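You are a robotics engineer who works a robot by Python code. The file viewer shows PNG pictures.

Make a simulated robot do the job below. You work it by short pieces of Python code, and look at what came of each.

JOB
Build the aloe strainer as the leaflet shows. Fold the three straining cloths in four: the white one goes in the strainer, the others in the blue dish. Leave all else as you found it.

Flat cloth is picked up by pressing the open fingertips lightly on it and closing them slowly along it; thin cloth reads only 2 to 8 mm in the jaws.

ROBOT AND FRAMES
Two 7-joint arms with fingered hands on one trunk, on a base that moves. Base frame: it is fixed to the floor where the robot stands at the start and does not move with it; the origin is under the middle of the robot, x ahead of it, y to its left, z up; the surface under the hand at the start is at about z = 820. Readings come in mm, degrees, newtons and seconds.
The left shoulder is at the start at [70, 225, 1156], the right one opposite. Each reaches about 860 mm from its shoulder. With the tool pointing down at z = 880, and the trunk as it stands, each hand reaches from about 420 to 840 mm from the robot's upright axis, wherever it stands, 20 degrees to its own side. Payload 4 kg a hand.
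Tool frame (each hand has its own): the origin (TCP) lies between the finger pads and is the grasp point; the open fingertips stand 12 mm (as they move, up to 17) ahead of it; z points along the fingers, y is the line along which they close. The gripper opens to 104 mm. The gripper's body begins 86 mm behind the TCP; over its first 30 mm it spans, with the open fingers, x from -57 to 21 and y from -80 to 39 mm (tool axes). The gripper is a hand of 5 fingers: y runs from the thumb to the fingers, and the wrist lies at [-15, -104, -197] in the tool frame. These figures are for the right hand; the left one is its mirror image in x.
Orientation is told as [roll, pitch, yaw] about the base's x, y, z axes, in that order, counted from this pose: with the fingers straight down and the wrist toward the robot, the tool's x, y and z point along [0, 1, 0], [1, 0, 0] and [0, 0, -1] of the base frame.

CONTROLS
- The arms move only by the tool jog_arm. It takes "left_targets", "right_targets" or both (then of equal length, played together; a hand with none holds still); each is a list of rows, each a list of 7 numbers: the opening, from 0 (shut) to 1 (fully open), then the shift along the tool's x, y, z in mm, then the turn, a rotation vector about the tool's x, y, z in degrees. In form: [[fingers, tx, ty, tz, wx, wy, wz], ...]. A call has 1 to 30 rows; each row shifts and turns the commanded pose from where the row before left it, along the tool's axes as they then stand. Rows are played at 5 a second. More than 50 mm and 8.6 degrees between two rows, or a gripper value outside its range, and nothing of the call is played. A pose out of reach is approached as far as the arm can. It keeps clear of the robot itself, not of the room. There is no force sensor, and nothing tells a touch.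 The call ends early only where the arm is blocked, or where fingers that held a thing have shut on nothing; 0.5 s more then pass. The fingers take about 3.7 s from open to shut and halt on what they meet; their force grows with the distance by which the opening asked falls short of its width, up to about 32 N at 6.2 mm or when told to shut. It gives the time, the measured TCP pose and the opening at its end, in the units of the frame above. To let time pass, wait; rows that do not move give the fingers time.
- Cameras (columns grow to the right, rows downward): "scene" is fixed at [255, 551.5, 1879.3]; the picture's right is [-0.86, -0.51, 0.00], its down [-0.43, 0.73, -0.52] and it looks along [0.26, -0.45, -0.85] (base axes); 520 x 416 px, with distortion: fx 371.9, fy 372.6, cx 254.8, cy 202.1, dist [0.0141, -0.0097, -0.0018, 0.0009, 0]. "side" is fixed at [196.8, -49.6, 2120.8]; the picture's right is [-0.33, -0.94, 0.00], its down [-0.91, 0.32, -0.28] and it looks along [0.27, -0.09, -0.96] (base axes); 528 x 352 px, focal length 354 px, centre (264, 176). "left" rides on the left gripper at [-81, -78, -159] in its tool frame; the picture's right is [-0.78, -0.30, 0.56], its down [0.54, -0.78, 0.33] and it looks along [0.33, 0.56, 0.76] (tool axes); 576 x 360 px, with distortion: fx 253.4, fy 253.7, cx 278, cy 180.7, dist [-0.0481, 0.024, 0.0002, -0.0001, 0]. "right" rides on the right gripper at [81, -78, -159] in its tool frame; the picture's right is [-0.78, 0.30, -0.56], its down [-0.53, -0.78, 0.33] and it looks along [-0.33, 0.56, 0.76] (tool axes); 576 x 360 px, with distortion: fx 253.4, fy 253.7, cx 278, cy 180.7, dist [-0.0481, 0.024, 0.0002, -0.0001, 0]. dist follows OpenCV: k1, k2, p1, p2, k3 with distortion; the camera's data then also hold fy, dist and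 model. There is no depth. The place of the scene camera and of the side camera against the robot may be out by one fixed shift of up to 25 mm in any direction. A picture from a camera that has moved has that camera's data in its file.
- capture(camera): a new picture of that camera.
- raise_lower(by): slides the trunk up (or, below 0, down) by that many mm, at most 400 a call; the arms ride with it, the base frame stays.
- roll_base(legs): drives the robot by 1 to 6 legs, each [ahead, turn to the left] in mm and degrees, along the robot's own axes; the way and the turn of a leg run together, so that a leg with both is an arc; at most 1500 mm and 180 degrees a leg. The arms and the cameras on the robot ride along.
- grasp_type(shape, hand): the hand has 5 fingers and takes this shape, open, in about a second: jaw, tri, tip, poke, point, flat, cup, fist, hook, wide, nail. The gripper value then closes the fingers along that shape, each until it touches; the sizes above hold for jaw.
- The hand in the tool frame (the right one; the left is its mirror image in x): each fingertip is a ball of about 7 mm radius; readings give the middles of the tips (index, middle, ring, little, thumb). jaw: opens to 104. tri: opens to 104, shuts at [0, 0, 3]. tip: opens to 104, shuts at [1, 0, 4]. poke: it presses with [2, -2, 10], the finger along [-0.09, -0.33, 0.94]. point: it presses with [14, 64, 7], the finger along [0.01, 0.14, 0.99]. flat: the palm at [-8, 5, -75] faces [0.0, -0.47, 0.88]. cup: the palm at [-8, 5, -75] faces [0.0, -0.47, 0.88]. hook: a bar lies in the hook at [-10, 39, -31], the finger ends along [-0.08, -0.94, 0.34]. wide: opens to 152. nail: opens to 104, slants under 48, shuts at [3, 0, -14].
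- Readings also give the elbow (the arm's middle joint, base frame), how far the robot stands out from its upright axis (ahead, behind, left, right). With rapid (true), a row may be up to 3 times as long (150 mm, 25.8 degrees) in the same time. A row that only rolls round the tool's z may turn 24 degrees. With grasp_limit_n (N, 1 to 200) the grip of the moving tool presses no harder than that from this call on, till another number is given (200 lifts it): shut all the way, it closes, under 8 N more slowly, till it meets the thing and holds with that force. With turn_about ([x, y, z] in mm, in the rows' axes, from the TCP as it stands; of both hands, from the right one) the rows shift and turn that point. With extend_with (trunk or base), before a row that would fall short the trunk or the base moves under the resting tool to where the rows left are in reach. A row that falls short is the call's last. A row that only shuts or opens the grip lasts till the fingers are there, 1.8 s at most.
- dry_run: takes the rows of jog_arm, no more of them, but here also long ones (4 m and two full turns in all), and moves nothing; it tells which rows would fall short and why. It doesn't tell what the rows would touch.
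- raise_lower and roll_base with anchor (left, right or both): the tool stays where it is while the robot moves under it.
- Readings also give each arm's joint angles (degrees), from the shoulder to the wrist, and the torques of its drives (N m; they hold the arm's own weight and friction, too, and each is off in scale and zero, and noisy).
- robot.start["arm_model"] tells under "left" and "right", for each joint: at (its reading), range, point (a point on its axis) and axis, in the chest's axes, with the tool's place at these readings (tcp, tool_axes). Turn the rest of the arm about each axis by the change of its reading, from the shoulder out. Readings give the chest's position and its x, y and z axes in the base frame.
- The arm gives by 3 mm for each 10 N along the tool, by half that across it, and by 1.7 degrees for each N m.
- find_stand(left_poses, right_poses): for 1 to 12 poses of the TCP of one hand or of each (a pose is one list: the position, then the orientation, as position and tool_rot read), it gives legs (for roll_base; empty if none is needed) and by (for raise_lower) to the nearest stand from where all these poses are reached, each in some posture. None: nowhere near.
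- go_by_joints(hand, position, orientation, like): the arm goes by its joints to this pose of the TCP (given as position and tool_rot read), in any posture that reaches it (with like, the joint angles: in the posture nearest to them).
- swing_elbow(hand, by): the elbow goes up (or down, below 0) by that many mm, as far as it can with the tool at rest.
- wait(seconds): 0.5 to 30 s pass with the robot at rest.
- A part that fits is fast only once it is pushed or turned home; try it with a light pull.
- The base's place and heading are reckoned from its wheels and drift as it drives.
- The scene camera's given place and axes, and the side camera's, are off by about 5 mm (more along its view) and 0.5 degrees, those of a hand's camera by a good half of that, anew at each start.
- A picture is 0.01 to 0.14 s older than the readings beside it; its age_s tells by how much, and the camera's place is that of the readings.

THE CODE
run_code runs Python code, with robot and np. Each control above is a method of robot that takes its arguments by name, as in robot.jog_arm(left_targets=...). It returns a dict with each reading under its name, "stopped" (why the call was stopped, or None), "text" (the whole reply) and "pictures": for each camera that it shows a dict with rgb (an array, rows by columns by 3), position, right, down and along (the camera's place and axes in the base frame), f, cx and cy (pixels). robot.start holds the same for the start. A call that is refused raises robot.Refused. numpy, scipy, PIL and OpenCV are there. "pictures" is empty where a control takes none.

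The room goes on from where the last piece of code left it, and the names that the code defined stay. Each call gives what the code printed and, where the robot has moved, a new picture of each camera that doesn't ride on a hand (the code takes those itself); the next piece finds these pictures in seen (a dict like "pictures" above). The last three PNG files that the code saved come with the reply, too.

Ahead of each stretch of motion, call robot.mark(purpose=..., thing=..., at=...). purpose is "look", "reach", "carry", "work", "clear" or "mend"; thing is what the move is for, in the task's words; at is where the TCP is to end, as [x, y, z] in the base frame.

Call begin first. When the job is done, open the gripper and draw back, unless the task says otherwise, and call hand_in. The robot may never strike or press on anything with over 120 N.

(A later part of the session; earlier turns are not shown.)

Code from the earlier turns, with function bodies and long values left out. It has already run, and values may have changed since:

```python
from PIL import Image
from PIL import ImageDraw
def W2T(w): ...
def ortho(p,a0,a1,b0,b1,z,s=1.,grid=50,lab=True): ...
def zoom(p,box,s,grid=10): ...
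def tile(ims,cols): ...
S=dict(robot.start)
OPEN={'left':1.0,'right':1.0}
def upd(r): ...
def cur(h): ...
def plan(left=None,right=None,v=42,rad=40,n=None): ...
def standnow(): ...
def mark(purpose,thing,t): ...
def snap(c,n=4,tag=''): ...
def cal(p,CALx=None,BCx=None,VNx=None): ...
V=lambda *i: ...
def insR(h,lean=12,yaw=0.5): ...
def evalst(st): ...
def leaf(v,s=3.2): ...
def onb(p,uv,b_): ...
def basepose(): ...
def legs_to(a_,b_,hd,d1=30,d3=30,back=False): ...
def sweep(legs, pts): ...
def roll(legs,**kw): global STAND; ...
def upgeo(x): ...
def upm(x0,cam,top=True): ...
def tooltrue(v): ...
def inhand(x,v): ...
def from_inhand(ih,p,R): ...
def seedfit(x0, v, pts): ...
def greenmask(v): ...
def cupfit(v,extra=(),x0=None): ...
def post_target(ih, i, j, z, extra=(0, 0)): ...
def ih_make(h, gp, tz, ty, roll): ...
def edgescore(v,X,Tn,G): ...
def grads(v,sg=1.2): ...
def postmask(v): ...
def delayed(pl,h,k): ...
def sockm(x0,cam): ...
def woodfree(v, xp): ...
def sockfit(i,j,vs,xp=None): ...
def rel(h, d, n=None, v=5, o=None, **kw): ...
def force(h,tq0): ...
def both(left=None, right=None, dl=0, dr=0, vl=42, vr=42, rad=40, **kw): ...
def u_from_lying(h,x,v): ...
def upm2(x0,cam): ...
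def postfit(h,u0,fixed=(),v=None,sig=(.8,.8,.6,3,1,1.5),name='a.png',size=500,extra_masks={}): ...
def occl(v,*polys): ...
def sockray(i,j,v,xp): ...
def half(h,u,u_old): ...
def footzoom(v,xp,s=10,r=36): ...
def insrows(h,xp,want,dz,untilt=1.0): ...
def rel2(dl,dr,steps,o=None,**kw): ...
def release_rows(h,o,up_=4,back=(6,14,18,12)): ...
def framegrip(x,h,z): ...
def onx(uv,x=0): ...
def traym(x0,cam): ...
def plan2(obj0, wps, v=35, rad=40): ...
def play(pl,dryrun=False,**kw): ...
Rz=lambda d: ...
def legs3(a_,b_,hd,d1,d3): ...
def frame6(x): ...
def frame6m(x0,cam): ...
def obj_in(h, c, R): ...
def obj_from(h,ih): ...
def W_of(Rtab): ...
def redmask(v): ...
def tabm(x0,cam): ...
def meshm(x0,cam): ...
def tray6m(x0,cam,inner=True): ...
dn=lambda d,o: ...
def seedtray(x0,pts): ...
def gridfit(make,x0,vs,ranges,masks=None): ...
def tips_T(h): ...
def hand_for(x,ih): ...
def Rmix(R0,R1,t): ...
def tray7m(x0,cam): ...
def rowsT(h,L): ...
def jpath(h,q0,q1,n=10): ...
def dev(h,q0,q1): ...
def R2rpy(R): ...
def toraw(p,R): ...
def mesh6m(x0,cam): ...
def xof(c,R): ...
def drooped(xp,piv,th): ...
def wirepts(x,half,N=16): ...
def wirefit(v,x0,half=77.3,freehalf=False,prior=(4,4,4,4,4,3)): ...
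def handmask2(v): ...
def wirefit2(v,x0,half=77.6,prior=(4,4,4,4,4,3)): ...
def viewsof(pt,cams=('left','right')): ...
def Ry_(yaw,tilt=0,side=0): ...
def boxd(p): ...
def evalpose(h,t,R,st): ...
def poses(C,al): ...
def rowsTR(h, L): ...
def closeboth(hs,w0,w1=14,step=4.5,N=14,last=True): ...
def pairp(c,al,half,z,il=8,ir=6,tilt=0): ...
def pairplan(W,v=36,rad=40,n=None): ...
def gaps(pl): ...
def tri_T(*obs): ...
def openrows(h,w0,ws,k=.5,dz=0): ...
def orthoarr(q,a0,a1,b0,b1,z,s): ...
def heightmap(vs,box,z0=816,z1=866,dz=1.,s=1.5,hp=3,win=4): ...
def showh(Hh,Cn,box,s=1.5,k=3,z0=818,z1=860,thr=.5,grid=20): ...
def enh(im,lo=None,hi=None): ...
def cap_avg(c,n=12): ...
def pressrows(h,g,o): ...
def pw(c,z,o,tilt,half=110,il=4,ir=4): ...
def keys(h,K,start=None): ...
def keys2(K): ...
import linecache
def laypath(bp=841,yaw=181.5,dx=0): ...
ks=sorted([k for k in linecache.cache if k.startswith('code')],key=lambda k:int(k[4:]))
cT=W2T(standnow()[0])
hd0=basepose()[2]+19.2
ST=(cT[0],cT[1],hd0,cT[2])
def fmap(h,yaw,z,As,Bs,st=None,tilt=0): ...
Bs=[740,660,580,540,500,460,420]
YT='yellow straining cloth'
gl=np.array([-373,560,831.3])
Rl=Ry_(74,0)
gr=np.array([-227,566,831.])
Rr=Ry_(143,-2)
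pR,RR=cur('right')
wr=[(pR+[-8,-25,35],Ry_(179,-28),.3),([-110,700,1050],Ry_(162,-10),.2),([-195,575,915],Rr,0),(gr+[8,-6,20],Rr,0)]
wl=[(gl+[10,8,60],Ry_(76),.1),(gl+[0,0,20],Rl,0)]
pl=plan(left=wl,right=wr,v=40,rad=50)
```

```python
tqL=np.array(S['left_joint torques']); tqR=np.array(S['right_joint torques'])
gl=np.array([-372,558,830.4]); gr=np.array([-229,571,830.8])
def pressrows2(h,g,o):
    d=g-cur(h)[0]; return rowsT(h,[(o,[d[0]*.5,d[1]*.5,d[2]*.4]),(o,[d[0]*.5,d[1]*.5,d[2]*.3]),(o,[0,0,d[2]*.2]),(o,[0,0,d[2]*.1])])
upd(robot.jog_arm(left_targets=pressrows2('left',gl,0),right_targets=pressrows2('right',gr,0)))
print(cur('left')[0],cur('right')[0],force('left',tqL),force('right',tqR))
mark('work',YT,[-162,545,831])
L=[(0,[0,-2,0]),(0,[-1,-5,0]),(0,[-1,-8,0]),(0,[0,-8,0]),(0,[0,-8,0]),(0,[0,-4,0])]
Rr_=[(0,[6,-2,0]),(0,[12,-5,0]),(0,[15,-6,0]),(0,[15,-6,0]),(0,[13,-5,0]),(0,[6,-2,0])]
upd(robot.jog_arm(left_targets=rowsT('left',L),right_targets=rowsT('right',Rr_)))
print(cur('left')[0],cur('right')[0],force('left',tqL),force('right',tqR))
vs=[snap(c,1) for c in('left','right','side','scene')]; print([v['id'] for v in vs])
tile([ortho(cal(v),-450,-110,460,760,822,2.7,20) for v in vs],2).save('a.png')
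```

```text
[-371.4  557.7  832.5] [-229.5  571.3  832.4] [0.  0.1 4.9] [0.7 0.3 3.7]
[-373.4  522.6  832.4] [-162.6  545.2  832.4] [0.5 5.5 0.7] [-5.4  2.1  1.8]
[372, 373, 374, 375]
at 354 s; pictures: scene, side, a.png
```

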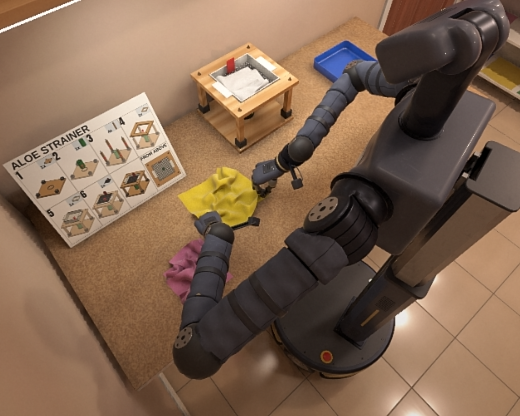

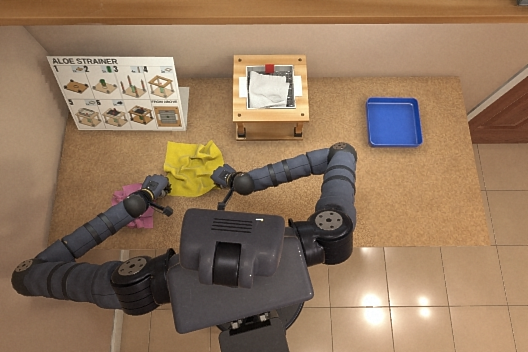

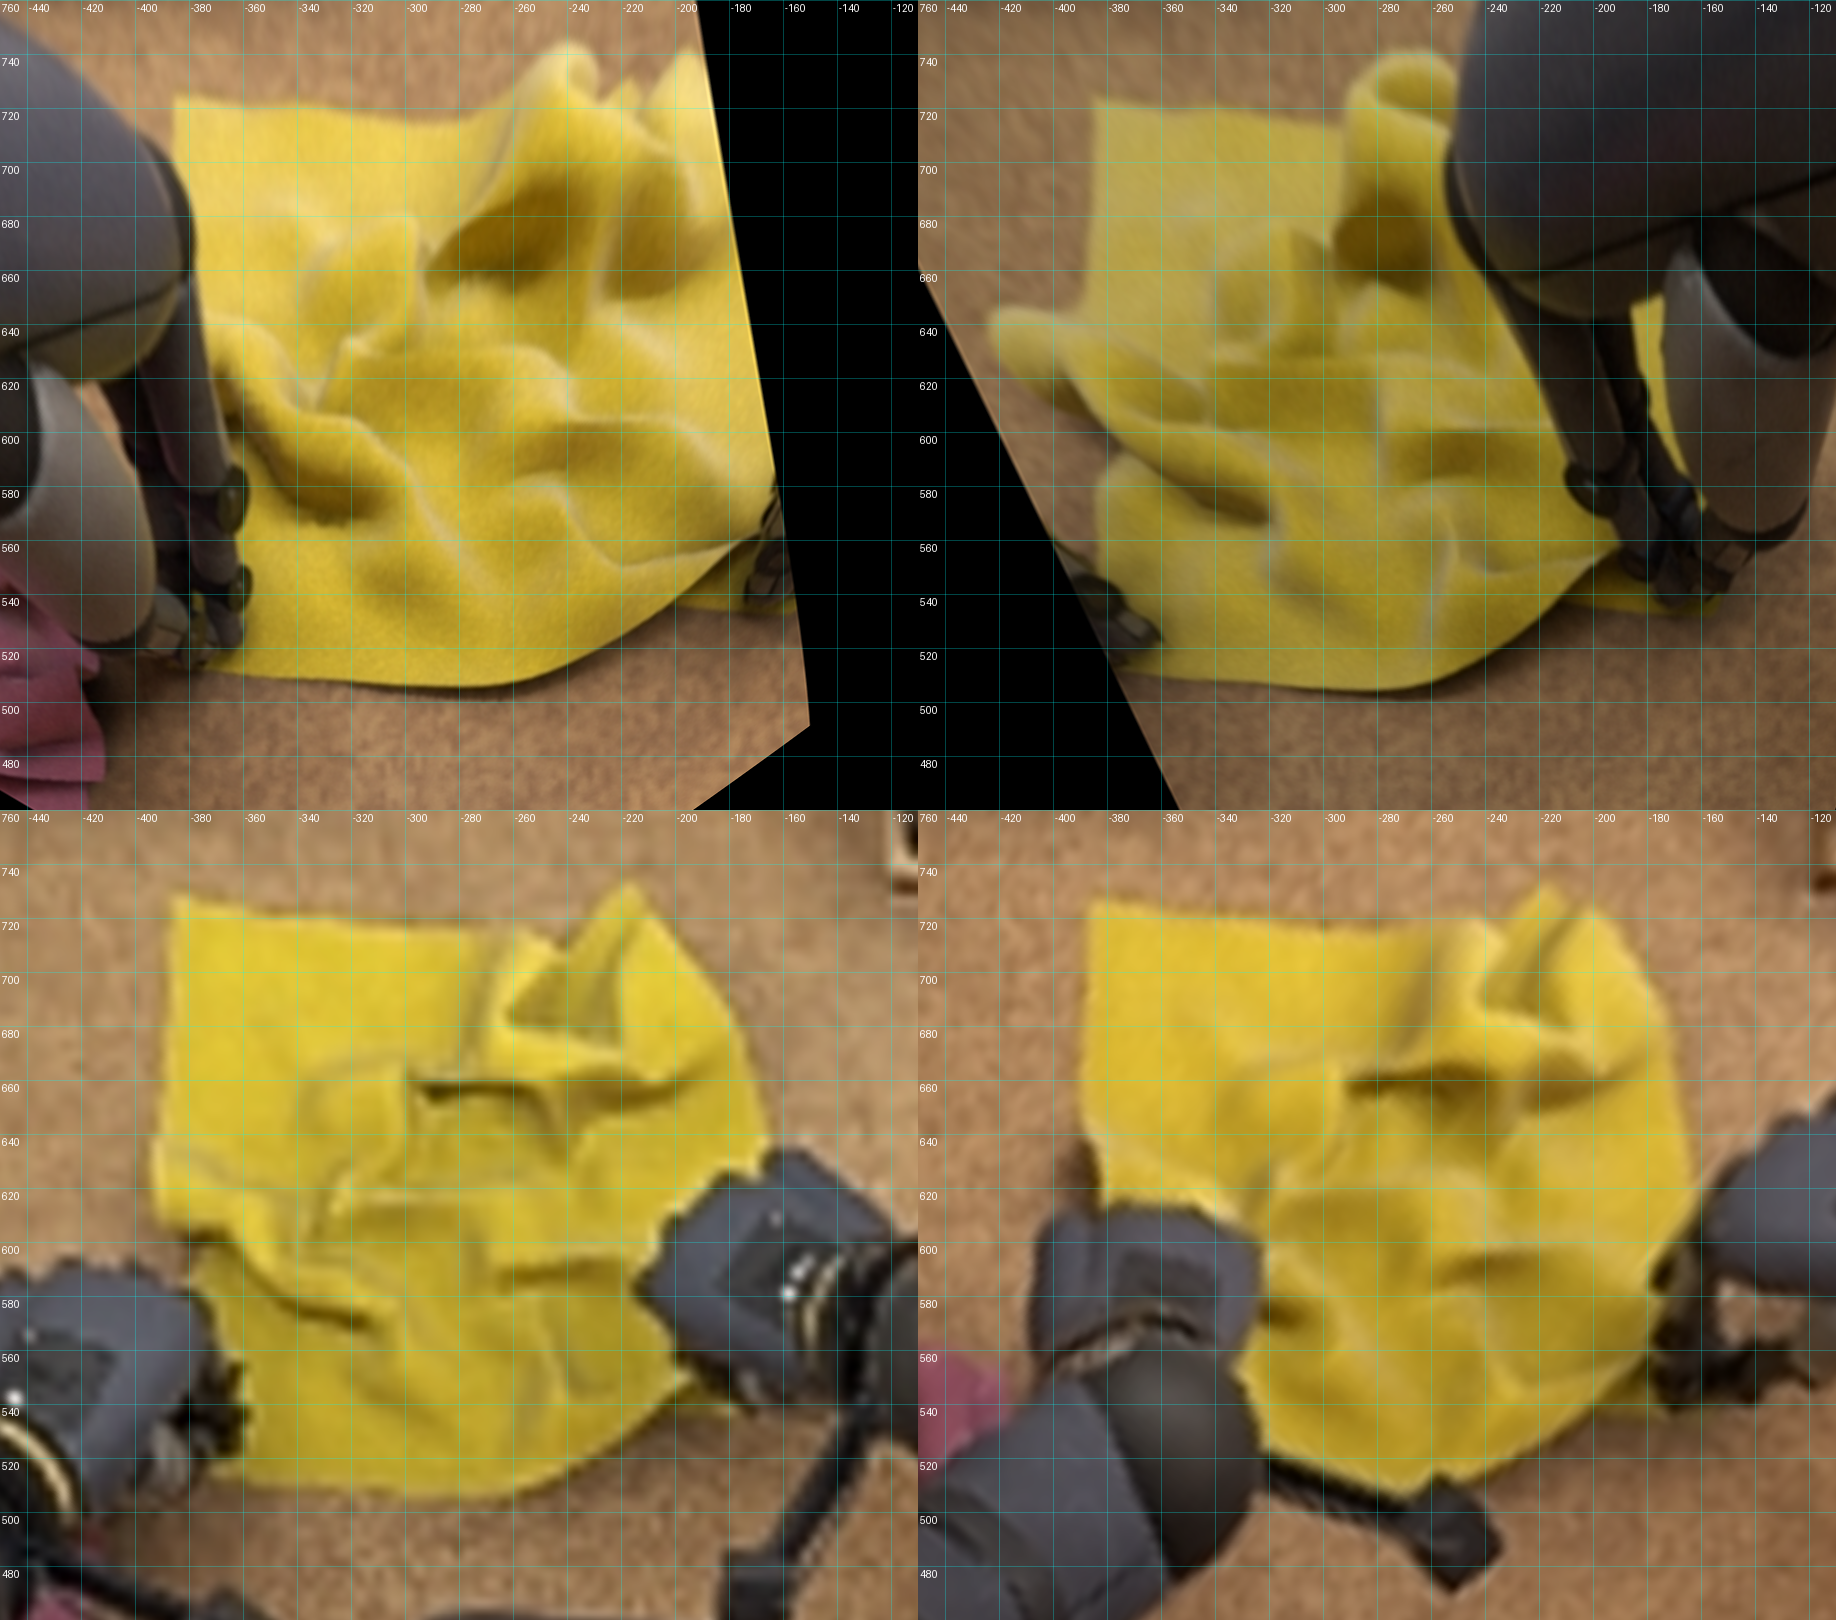

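```python
tile([zoom(V(372)[0],(290,20,576,290),3.3,20),zoom(V(373)[0],(110,20,400,290),3.3,20)],2).save('a.png')
```

```text
at 354 s; pictures: a.png
```

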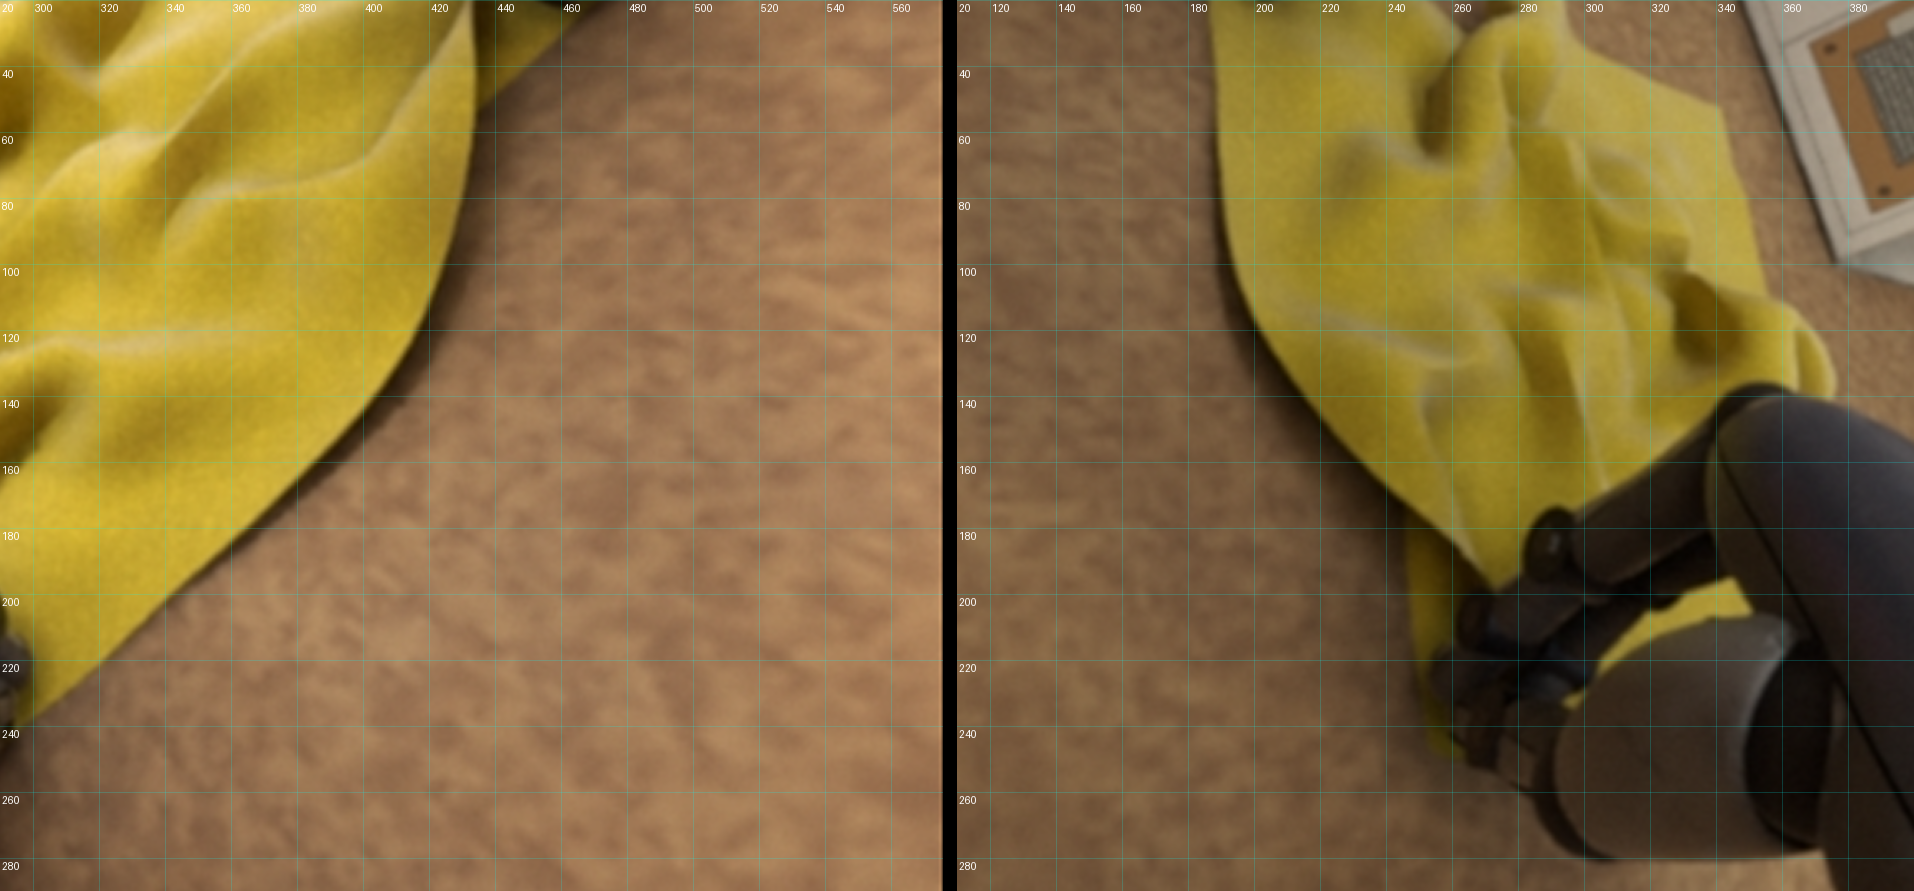

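```python
for zc in(1264,1320,1380):
    st=(ST[0],ST[1],ST[2],zc); print('chest',zc)
    for nm,h,p,R in [('NL','left',(-380,412,831),Ry_(74)),('NR','right',(-115,440,831),Ry_(143)),('FL','left',(-410,676,831),Ry_(90)),('FR','right',(-148,704,831),Ry_(110)),('ML','left',(-390,546,829),Ry_(92)),('MR','right',(-136,572,829),Ry_(100)),('ML up','left',(-400,620,1000),Ry_(92)),('MR up','right',(-146,646,1000),Ry_(100)),('ML dn','left',(-385,480,850),Ry_(92,28)),('MR dn','right',(-130,505,850),Ry_(100,28)),('2nd','right',(-260,500,830),Ry_(186)),('dish a','right',(490,925,990),Ry_(90,15)),('dish b','right',(490,750,875),Ry_(90,33))]:
        m,cl,d,q=evalpose(h,np.array(p,float),R,st); print('  %-7s m %4.0f cl %4.0f d %4.0f'%(nm,m,cl,d),np.round(q).astype(int))
print([j['range'] for j in robot.start['arm_model']['left']['joints']] if 'joints' in robot.start['arm_model']['left'] else robot.start['arm_model']['left'])
```

```text
chest 1264
  NL      m   11 cl   95 d  292 [ 22  82 -80 133  -2 -34  65]
  NR      m   12 cl   14 d  298 [ 27  35 -91 132  -3 -75  57]
  FL      m   48 cl  171 d  459 [ 46  49 -72  96  35 -47  45]
  FR      m   43 cl  114 d  452 [ 46  25 -77  98  16 -72  69]
  ML      m   24 cl  183 d  355 [ 34  63 -74 120  16 -51  64]
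  MR      m   21 cl   96 d  377 [ 34  23 -81 115   0 -94  85]
  ML up   m   21 cl  197 d  342 [ 59  62 -67 123  48 -68  50]
  MR up   m   15 cl  133 d  354 [  71   25  -84  120   37 -100   92]
  ML dn   m   16 cl  115 d  319 [  2  72 -68 128 -54 -50 109]
  MR dn   m   26 cl   39 d  365 [  1  19 -77 118 -59 -87  79]
  2nd     m   39 cl   95 d  438 [ 52  16 -92 101  47 -49   7]
  dish a  m   45 cl  210 d  602 [ 55  72 -60  47 105 -31 -26]
  dish b  m  -11 cl  223 d  523 [ 30  90 -92  78 -84 -40 172]
chest 1320
  NL      m   20 cl  136 d  339 [ 15  75 -78 124  -9 -31  68]
  NR      m   22 cl   56 d  344 [ 22  35 -90 122  -8 -66  58]
  FL      m   56 cl  160 d  490 [ 42  45 -73  88  30 -41  45]
  FR      m   46 cl  103 d  484 [ 41  23 -77  89  11 -65  69]
  ML      m   33 cl  188 d  394 [ 28  59 -74 111  10 -46  66]
  MR      m   29 cl   91 d  415 [ 28  22 -80 107  -6 -86  85]
  ML up   m   25 cl  194 d  357 [ 52  61 -69 119  41 -62  52]
  MR up   m   18 cl  126 d  368 [ 61  25 -84 117  27 -97  89]
  ML dn   m   27 cl  162 d  371 [ -4  64 -63 117 -62 -46 113]
  MR dn   m   31 cl   80 d  411 [  2  20 -79 108 -60 -84  89]
  2nd     m   37 cl   85 d  471 [ 47  14 -94  93  45 -42   3]
  dish a  m   38 cl  203 d  615 [ 50  67 -59  40 115 -27 -37]
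  dish b  m  -13 cl  218 d  554 [ 10  81 -71  68 -89 -41 172]
chest 1380
  NL      m   32 cl  187 d  391 [  9  67 -74 112 -16 -27  71]
  NR      m   33 cl   90 d  396 [ 18  33 -89 111 -13 -56  59]
  FL      m   63 cl  146 d  528 [ 38  40 -74  76  27 -33  45]
  FR      m   42 cl   88 d  522 [ 36  19 -76  78   6 -56  69]
  ML      m   44 cl  176 d  441 [ 23  53 -73 100   3 -40  68]
  MR      m   39 cl   82 d  459 [ 23  20 -79  96 -11 -76  86]
  ML up   m   30 cl  189 d  382 [ 46  58 -71 114  33 -56  53]
  MR up   m   23 cl  113 d  392 [ 49  24 -80 112  16 -92  84]
  ML dn   m   40 cl  182 d  427 [ -9  55 -57 104 -72 -40 119]
  MR dn   m   36 cl   74 d  462 [  2  18 -80  95 -62 -79  98]
  2nd     m   35 cl   73 d  510 [ 43  12 -96  82  46 -34  -3]
  dish a  m   23 cl  188 d  634 [ 47  57 -50  25 123 -29 -55]
  dish b  m  -17 cl  206 d  592 [ 14  70 -78  53 -94 -44 172]
{'at': [76.1, 11.23, -61.08, 88.06, 39.18, -98.37, 59.43], 'range': [[-66.0, 170.0], [-23.0, 147.0], [-147.0, 147.0], [2.0, 144.0], [-164.0, 164.0], [-115.0, 115.0], [-172.0, 172.0]], 'point': [[69.8, 155.2, 0.1], [69.8, 225.2, 0.0], [164.1, 244.4, -23.3], [389.7, 272.3, -69.1], [439.6, 192.3, -32.4], [505.7, 12.8, 56.2], [538.9, 12.7, 12.4]], 'axis': [[0.0, -1.0, 0.0001], [0.2401, 0.0001, 0.9708], [-0.9522, -0.1947, 0.2355], [-0.1187, -0.4745, -0.8722], [-0.3136, 0.8514, -0.4205], [-0.6872, -0.5091, -0.5182], [-0.6027, 0.0012, 0.798]], 'slides': [False, False, False, False, False, False, False], 'tcp': [610.4, -2.5, -140.9], 'tool_axes': [[0.0003, 1.0, -0.0013], [1.0, -0.0003, 0.001], [0.001, -0.0013, -1.0]]}
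at 354 s; pictures: none, as the robot has not moved
```

```python
def dragrows(h,d,n=6,o=0.,turn=0):
    w=np.sin(np.pi*(np.arange(n)+.7)/(n+.4)); w/=w.sum(); d=np.array(list(d)+[0]*(3-len(d)),float)
    return rowsTR(h,[(o,d*k,turn*k) for k in w])
mark('work',YT,[-122,490,831])
upd(robot.jog_arm(left_targets=dragrows('left',[-4,-50]),right_targets=dragrows('right',[40,-50])))
print(cur('left')[0],cur('right')[0],force('left',tqL),force('right',tqR))
vs=[snap(c,1) for c in('left','right','side','scene')]; print([v['id'] for v in vs])
tile([ortho(cal(v),-450,-70,420,760,822,2.45,20) for v in vs],2).save('a.png')
```

```text
[-376.8  473.4  832.3] [-121.6  495.2  831.8] [ 1.4 10.9  0.2] [-7.1  4.2 -0.8]
[376, 377, 378, 379]
at 356 s; pictures: scene, side, a.png
```

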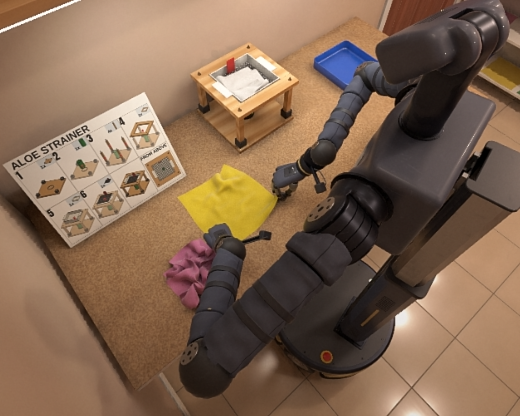

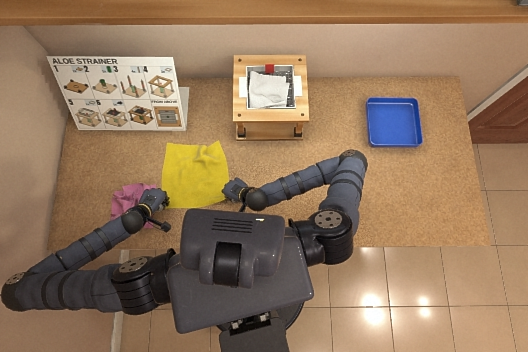

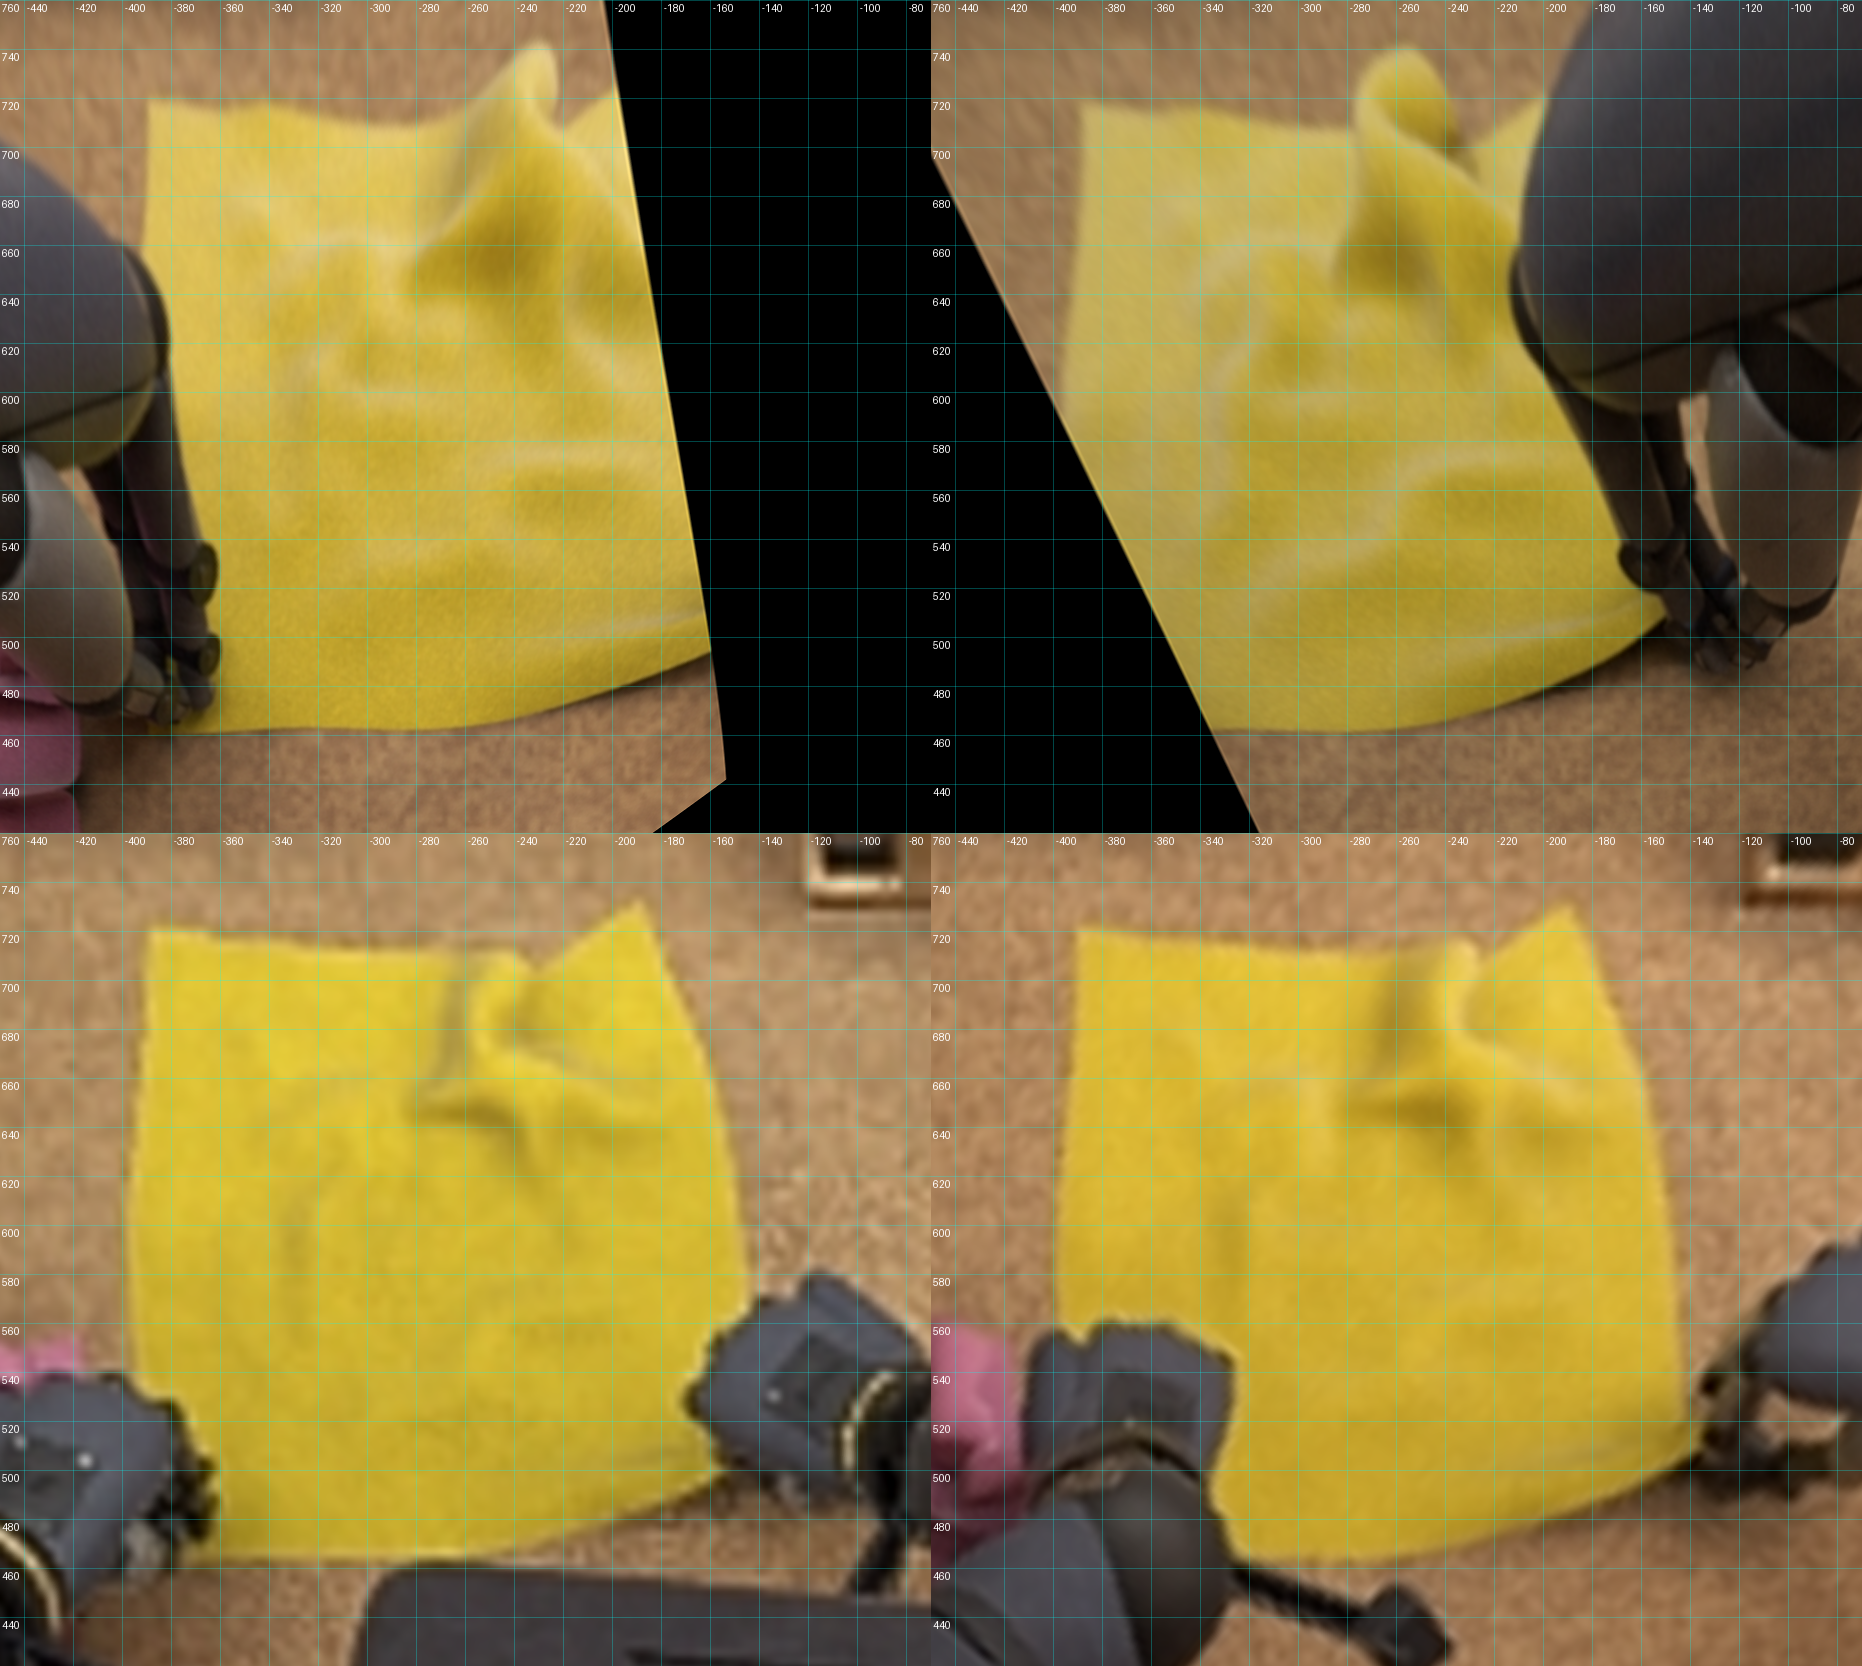

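```python
vr=snap('right',4); vsd=snap('side',4); vsc=snap('scene',4); print(vr['id'],S['right_fingertips'])
def gam(im,g=.55): return Image.fromarray((255*(np.array(im)/255.)**g).astype(np.uint8))
tile([gam(zoom(vr,(210,130,340,280),6,10)),gam(zoom(vsc,(250,165,310,215),15,10))],2).save('a.png')
```

```text
380 [[9.1, 3.0, 4.5], [-8.7, 0.6, 2.9], [-25.0, -4.7, -64.7], [-37.1, -4.7, -69.1], [1.0, -2.0, 2.2]]
at 356 s; pictures: a.png
```

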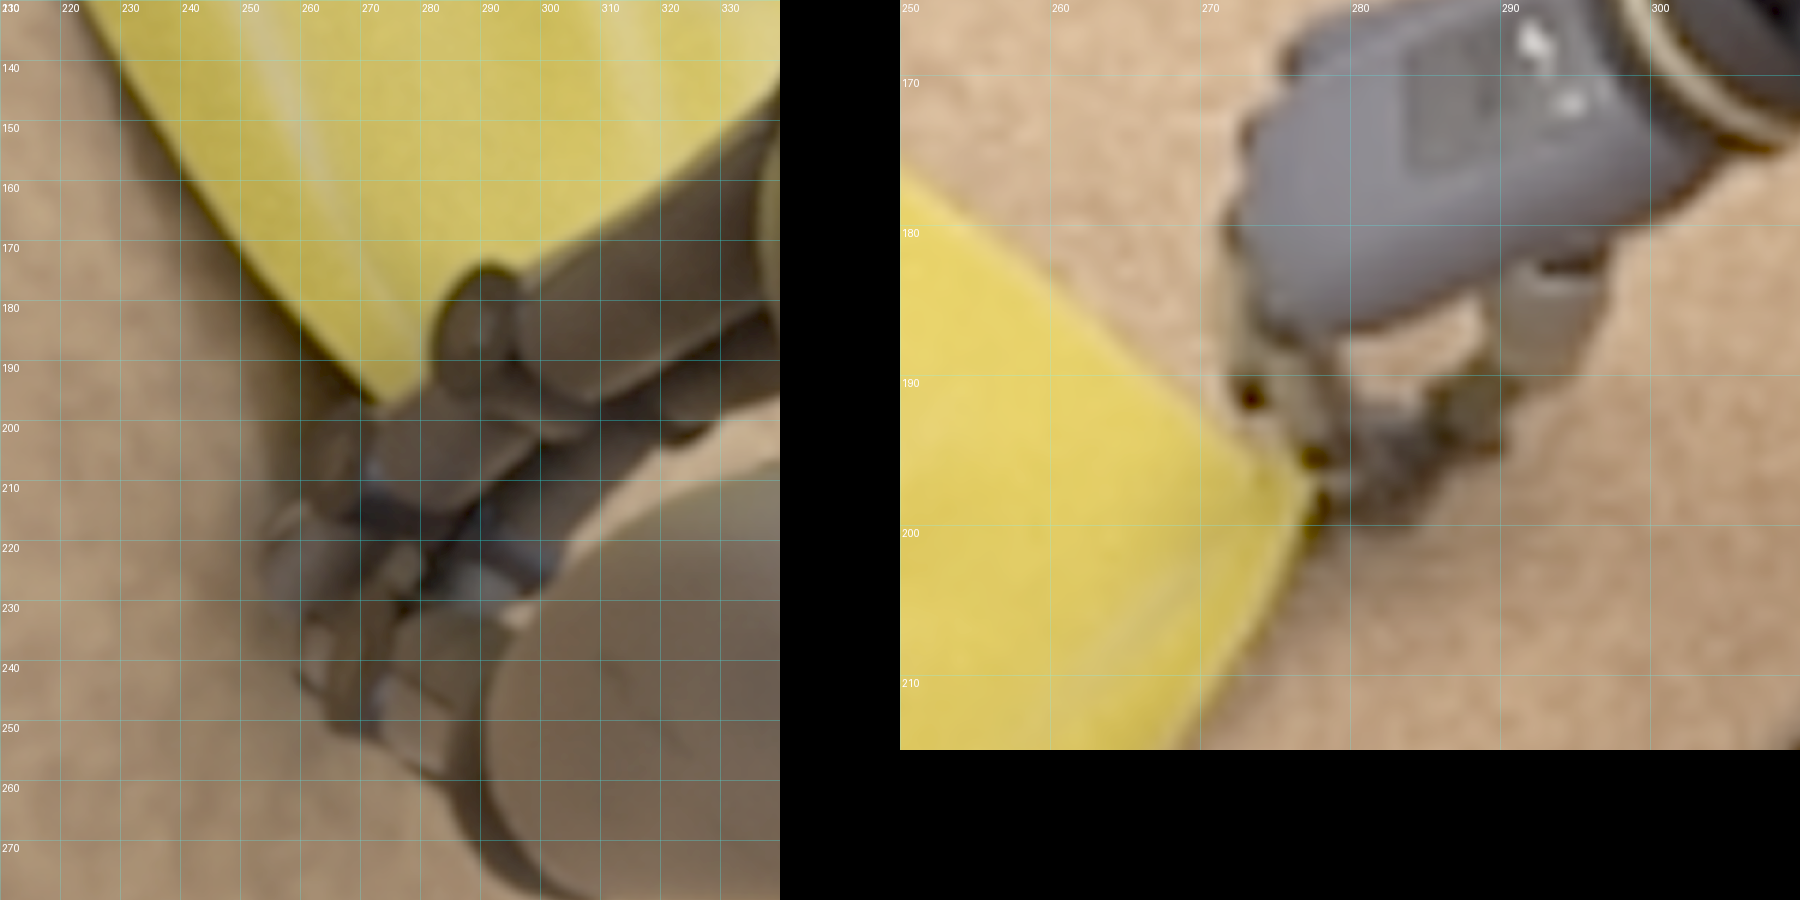

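```python
mark('clear',YT,cur('right')[0]+[8,2,30])
upd(robot.jog_arm(left_targets=rowsTR('left',[(.05,[0,0,6],0),(.12,[0,2,12],2),(.2,[0,8,12],4)]),right_targets=rowsTR('right',[(.05,[3,-2,5],0),(.12,[5,-2,12],-3),(.2,[2,4,14],-6)]))); OPEN['left']=OPEN['right']=.2
print(cur('left')[0],cur('right')[0])
vs=[snap(c,1) for c in('left','right','side','scene')]; print([v['id'] for v in vs])
tile([ortho(cal(v),-450,-70,420,760,822,2.45,20) for v in vs],2).save('a.png')
```

```text
[-378.   482.9  860.8] [-111.9  495.1  862.5]
[383, 384, 385, 386]
at 357 s; pictures: scene, side, a.png
```

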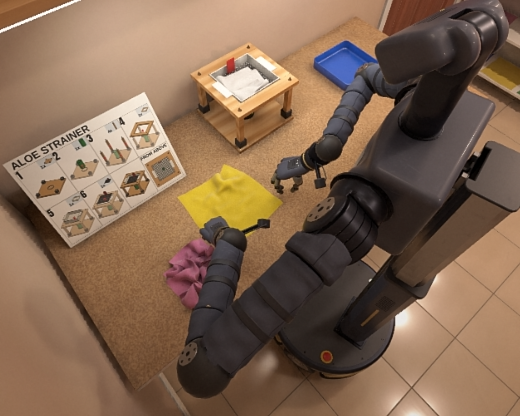

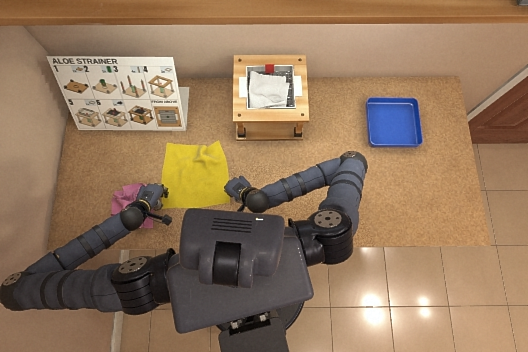

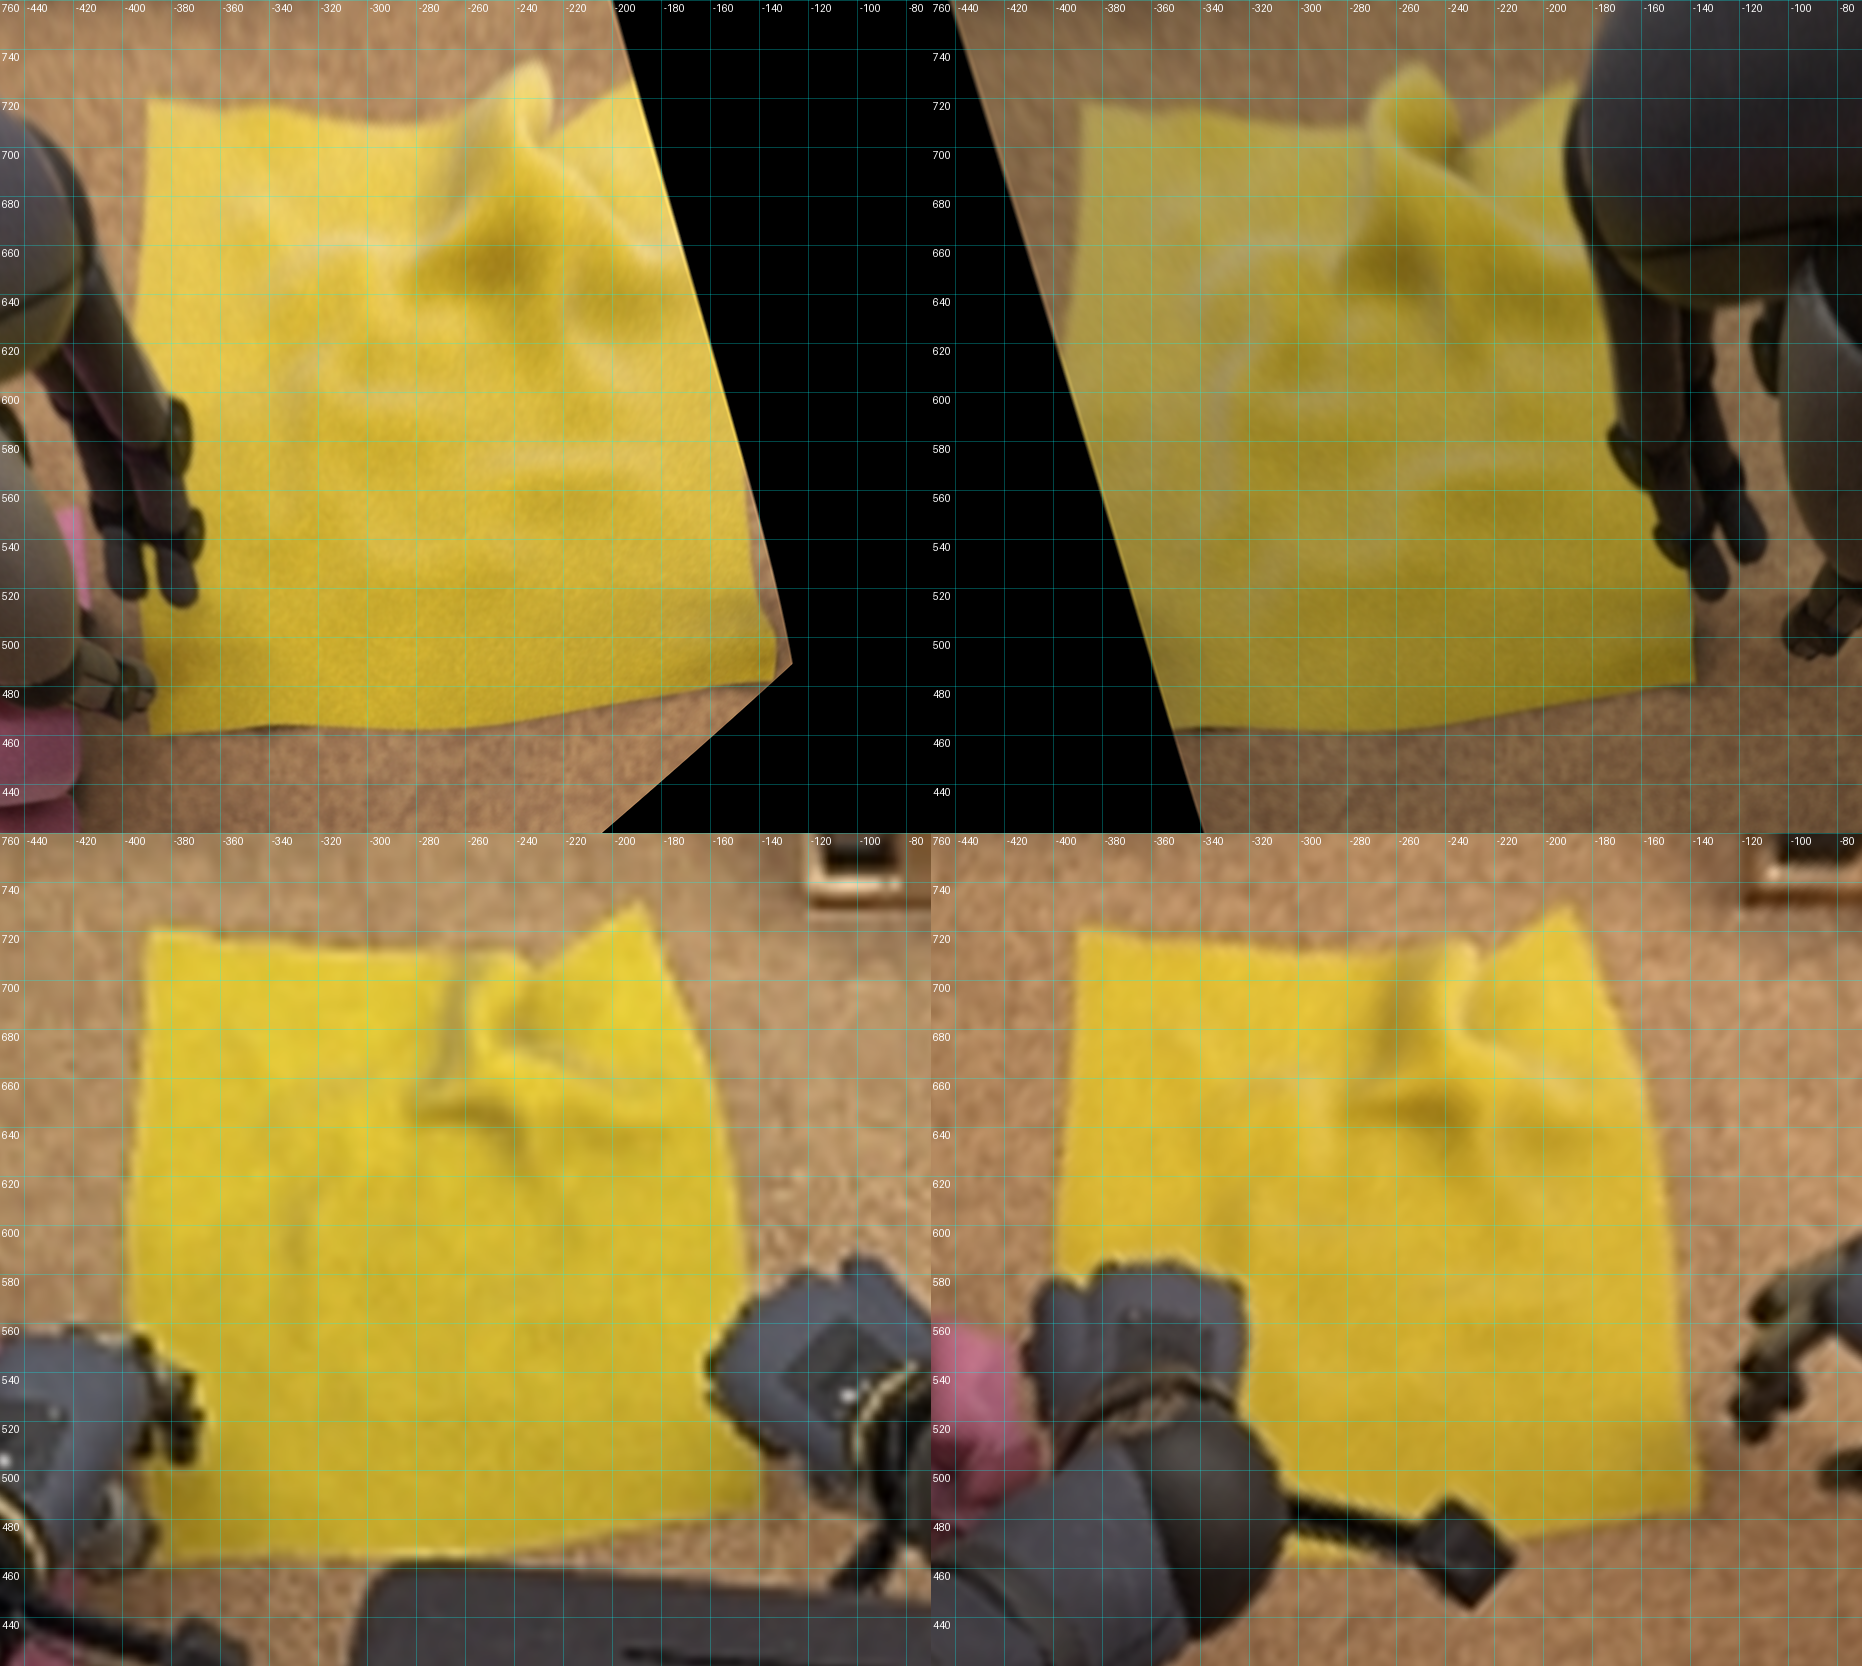

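```python
oc=42/104; AL=4.5
gl=np.array([-380.5,590,829.]); gr=np.array([-165.5,607,829.]); Rl=Ry_(90+AL-4,1.2); Rr=Ry_(90+AL+4,1.2)
mark('reach',YT,gr)
wl=[(gl+[0,-12,36],Rl,oc),(gl+[0,0,20],Rl,oc),(gl+[0,0,11],Rl,oc)]
wr=[(gr+[6,-12,36],Ry_(102),oc),(gr+[0,0,20],Rr,oc),(gr+[0,0,11],Rr,oc)]
pl=plan(left=wl,right=wr,rad=12,v=26); gaps(pl)
if play(pl,True):
    play(pl)
    vs=[snap(c,1) for c in('left','right')]; print([v['id'] for v in vs])
    ims=[]
    for v in vs:
        im=ortho(cal(v),-430,-110,450,750,822,2.9,20); d=ImageDraw.Draw(im)
        for h,g in(('left',gl),('right',gr)):
            R=cur(h)[1]
            for k in(0,1,4):
                t=g+W2T(R@np.array(S[h+'_fingertips'][k])); x,y=(t[0]+430)*2.9,(750-t[1])*2.9; d.ellipse([x-20,y-20,x+20,y+20],outline=(255,0,0))
        ims.append(im)
    tile(ims,2).save('a.png')
```

```text
spacing [266, 263, 258, 252, 245, 238, 232, 225, 220, 216, 216] cam min 65
10 every row is in reach
left track: max err 0.0 min margin 13 q end [ 32  57 -65 115  22 -53  54] elbow end [-582.  243. 1102.] min elbow z 1102
right track: max err 0.0 min margin 12 q end [ 38  18 -79 109   3 -94  84] elbow end [ 175.  522. 1014.] min elbow z 1014
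left at [-380.5  590.   840. ] off [-0. -0.  0.] ang 0.3 w 41.4 q [40, 58, -75, 115, 21, -52, 61] elb [-588.0, 255.0, 1123.0]
right at [-165.5  607.   839.9] off [-0.   0.  -0.1] ang 0.1 w 40.0 q [44, 19, -85, 108, 7, -93, 90] elb [177.0, 537.0, 1035.0]
[387, 388]
at 360 s; pictures: scene, side, a.png
```

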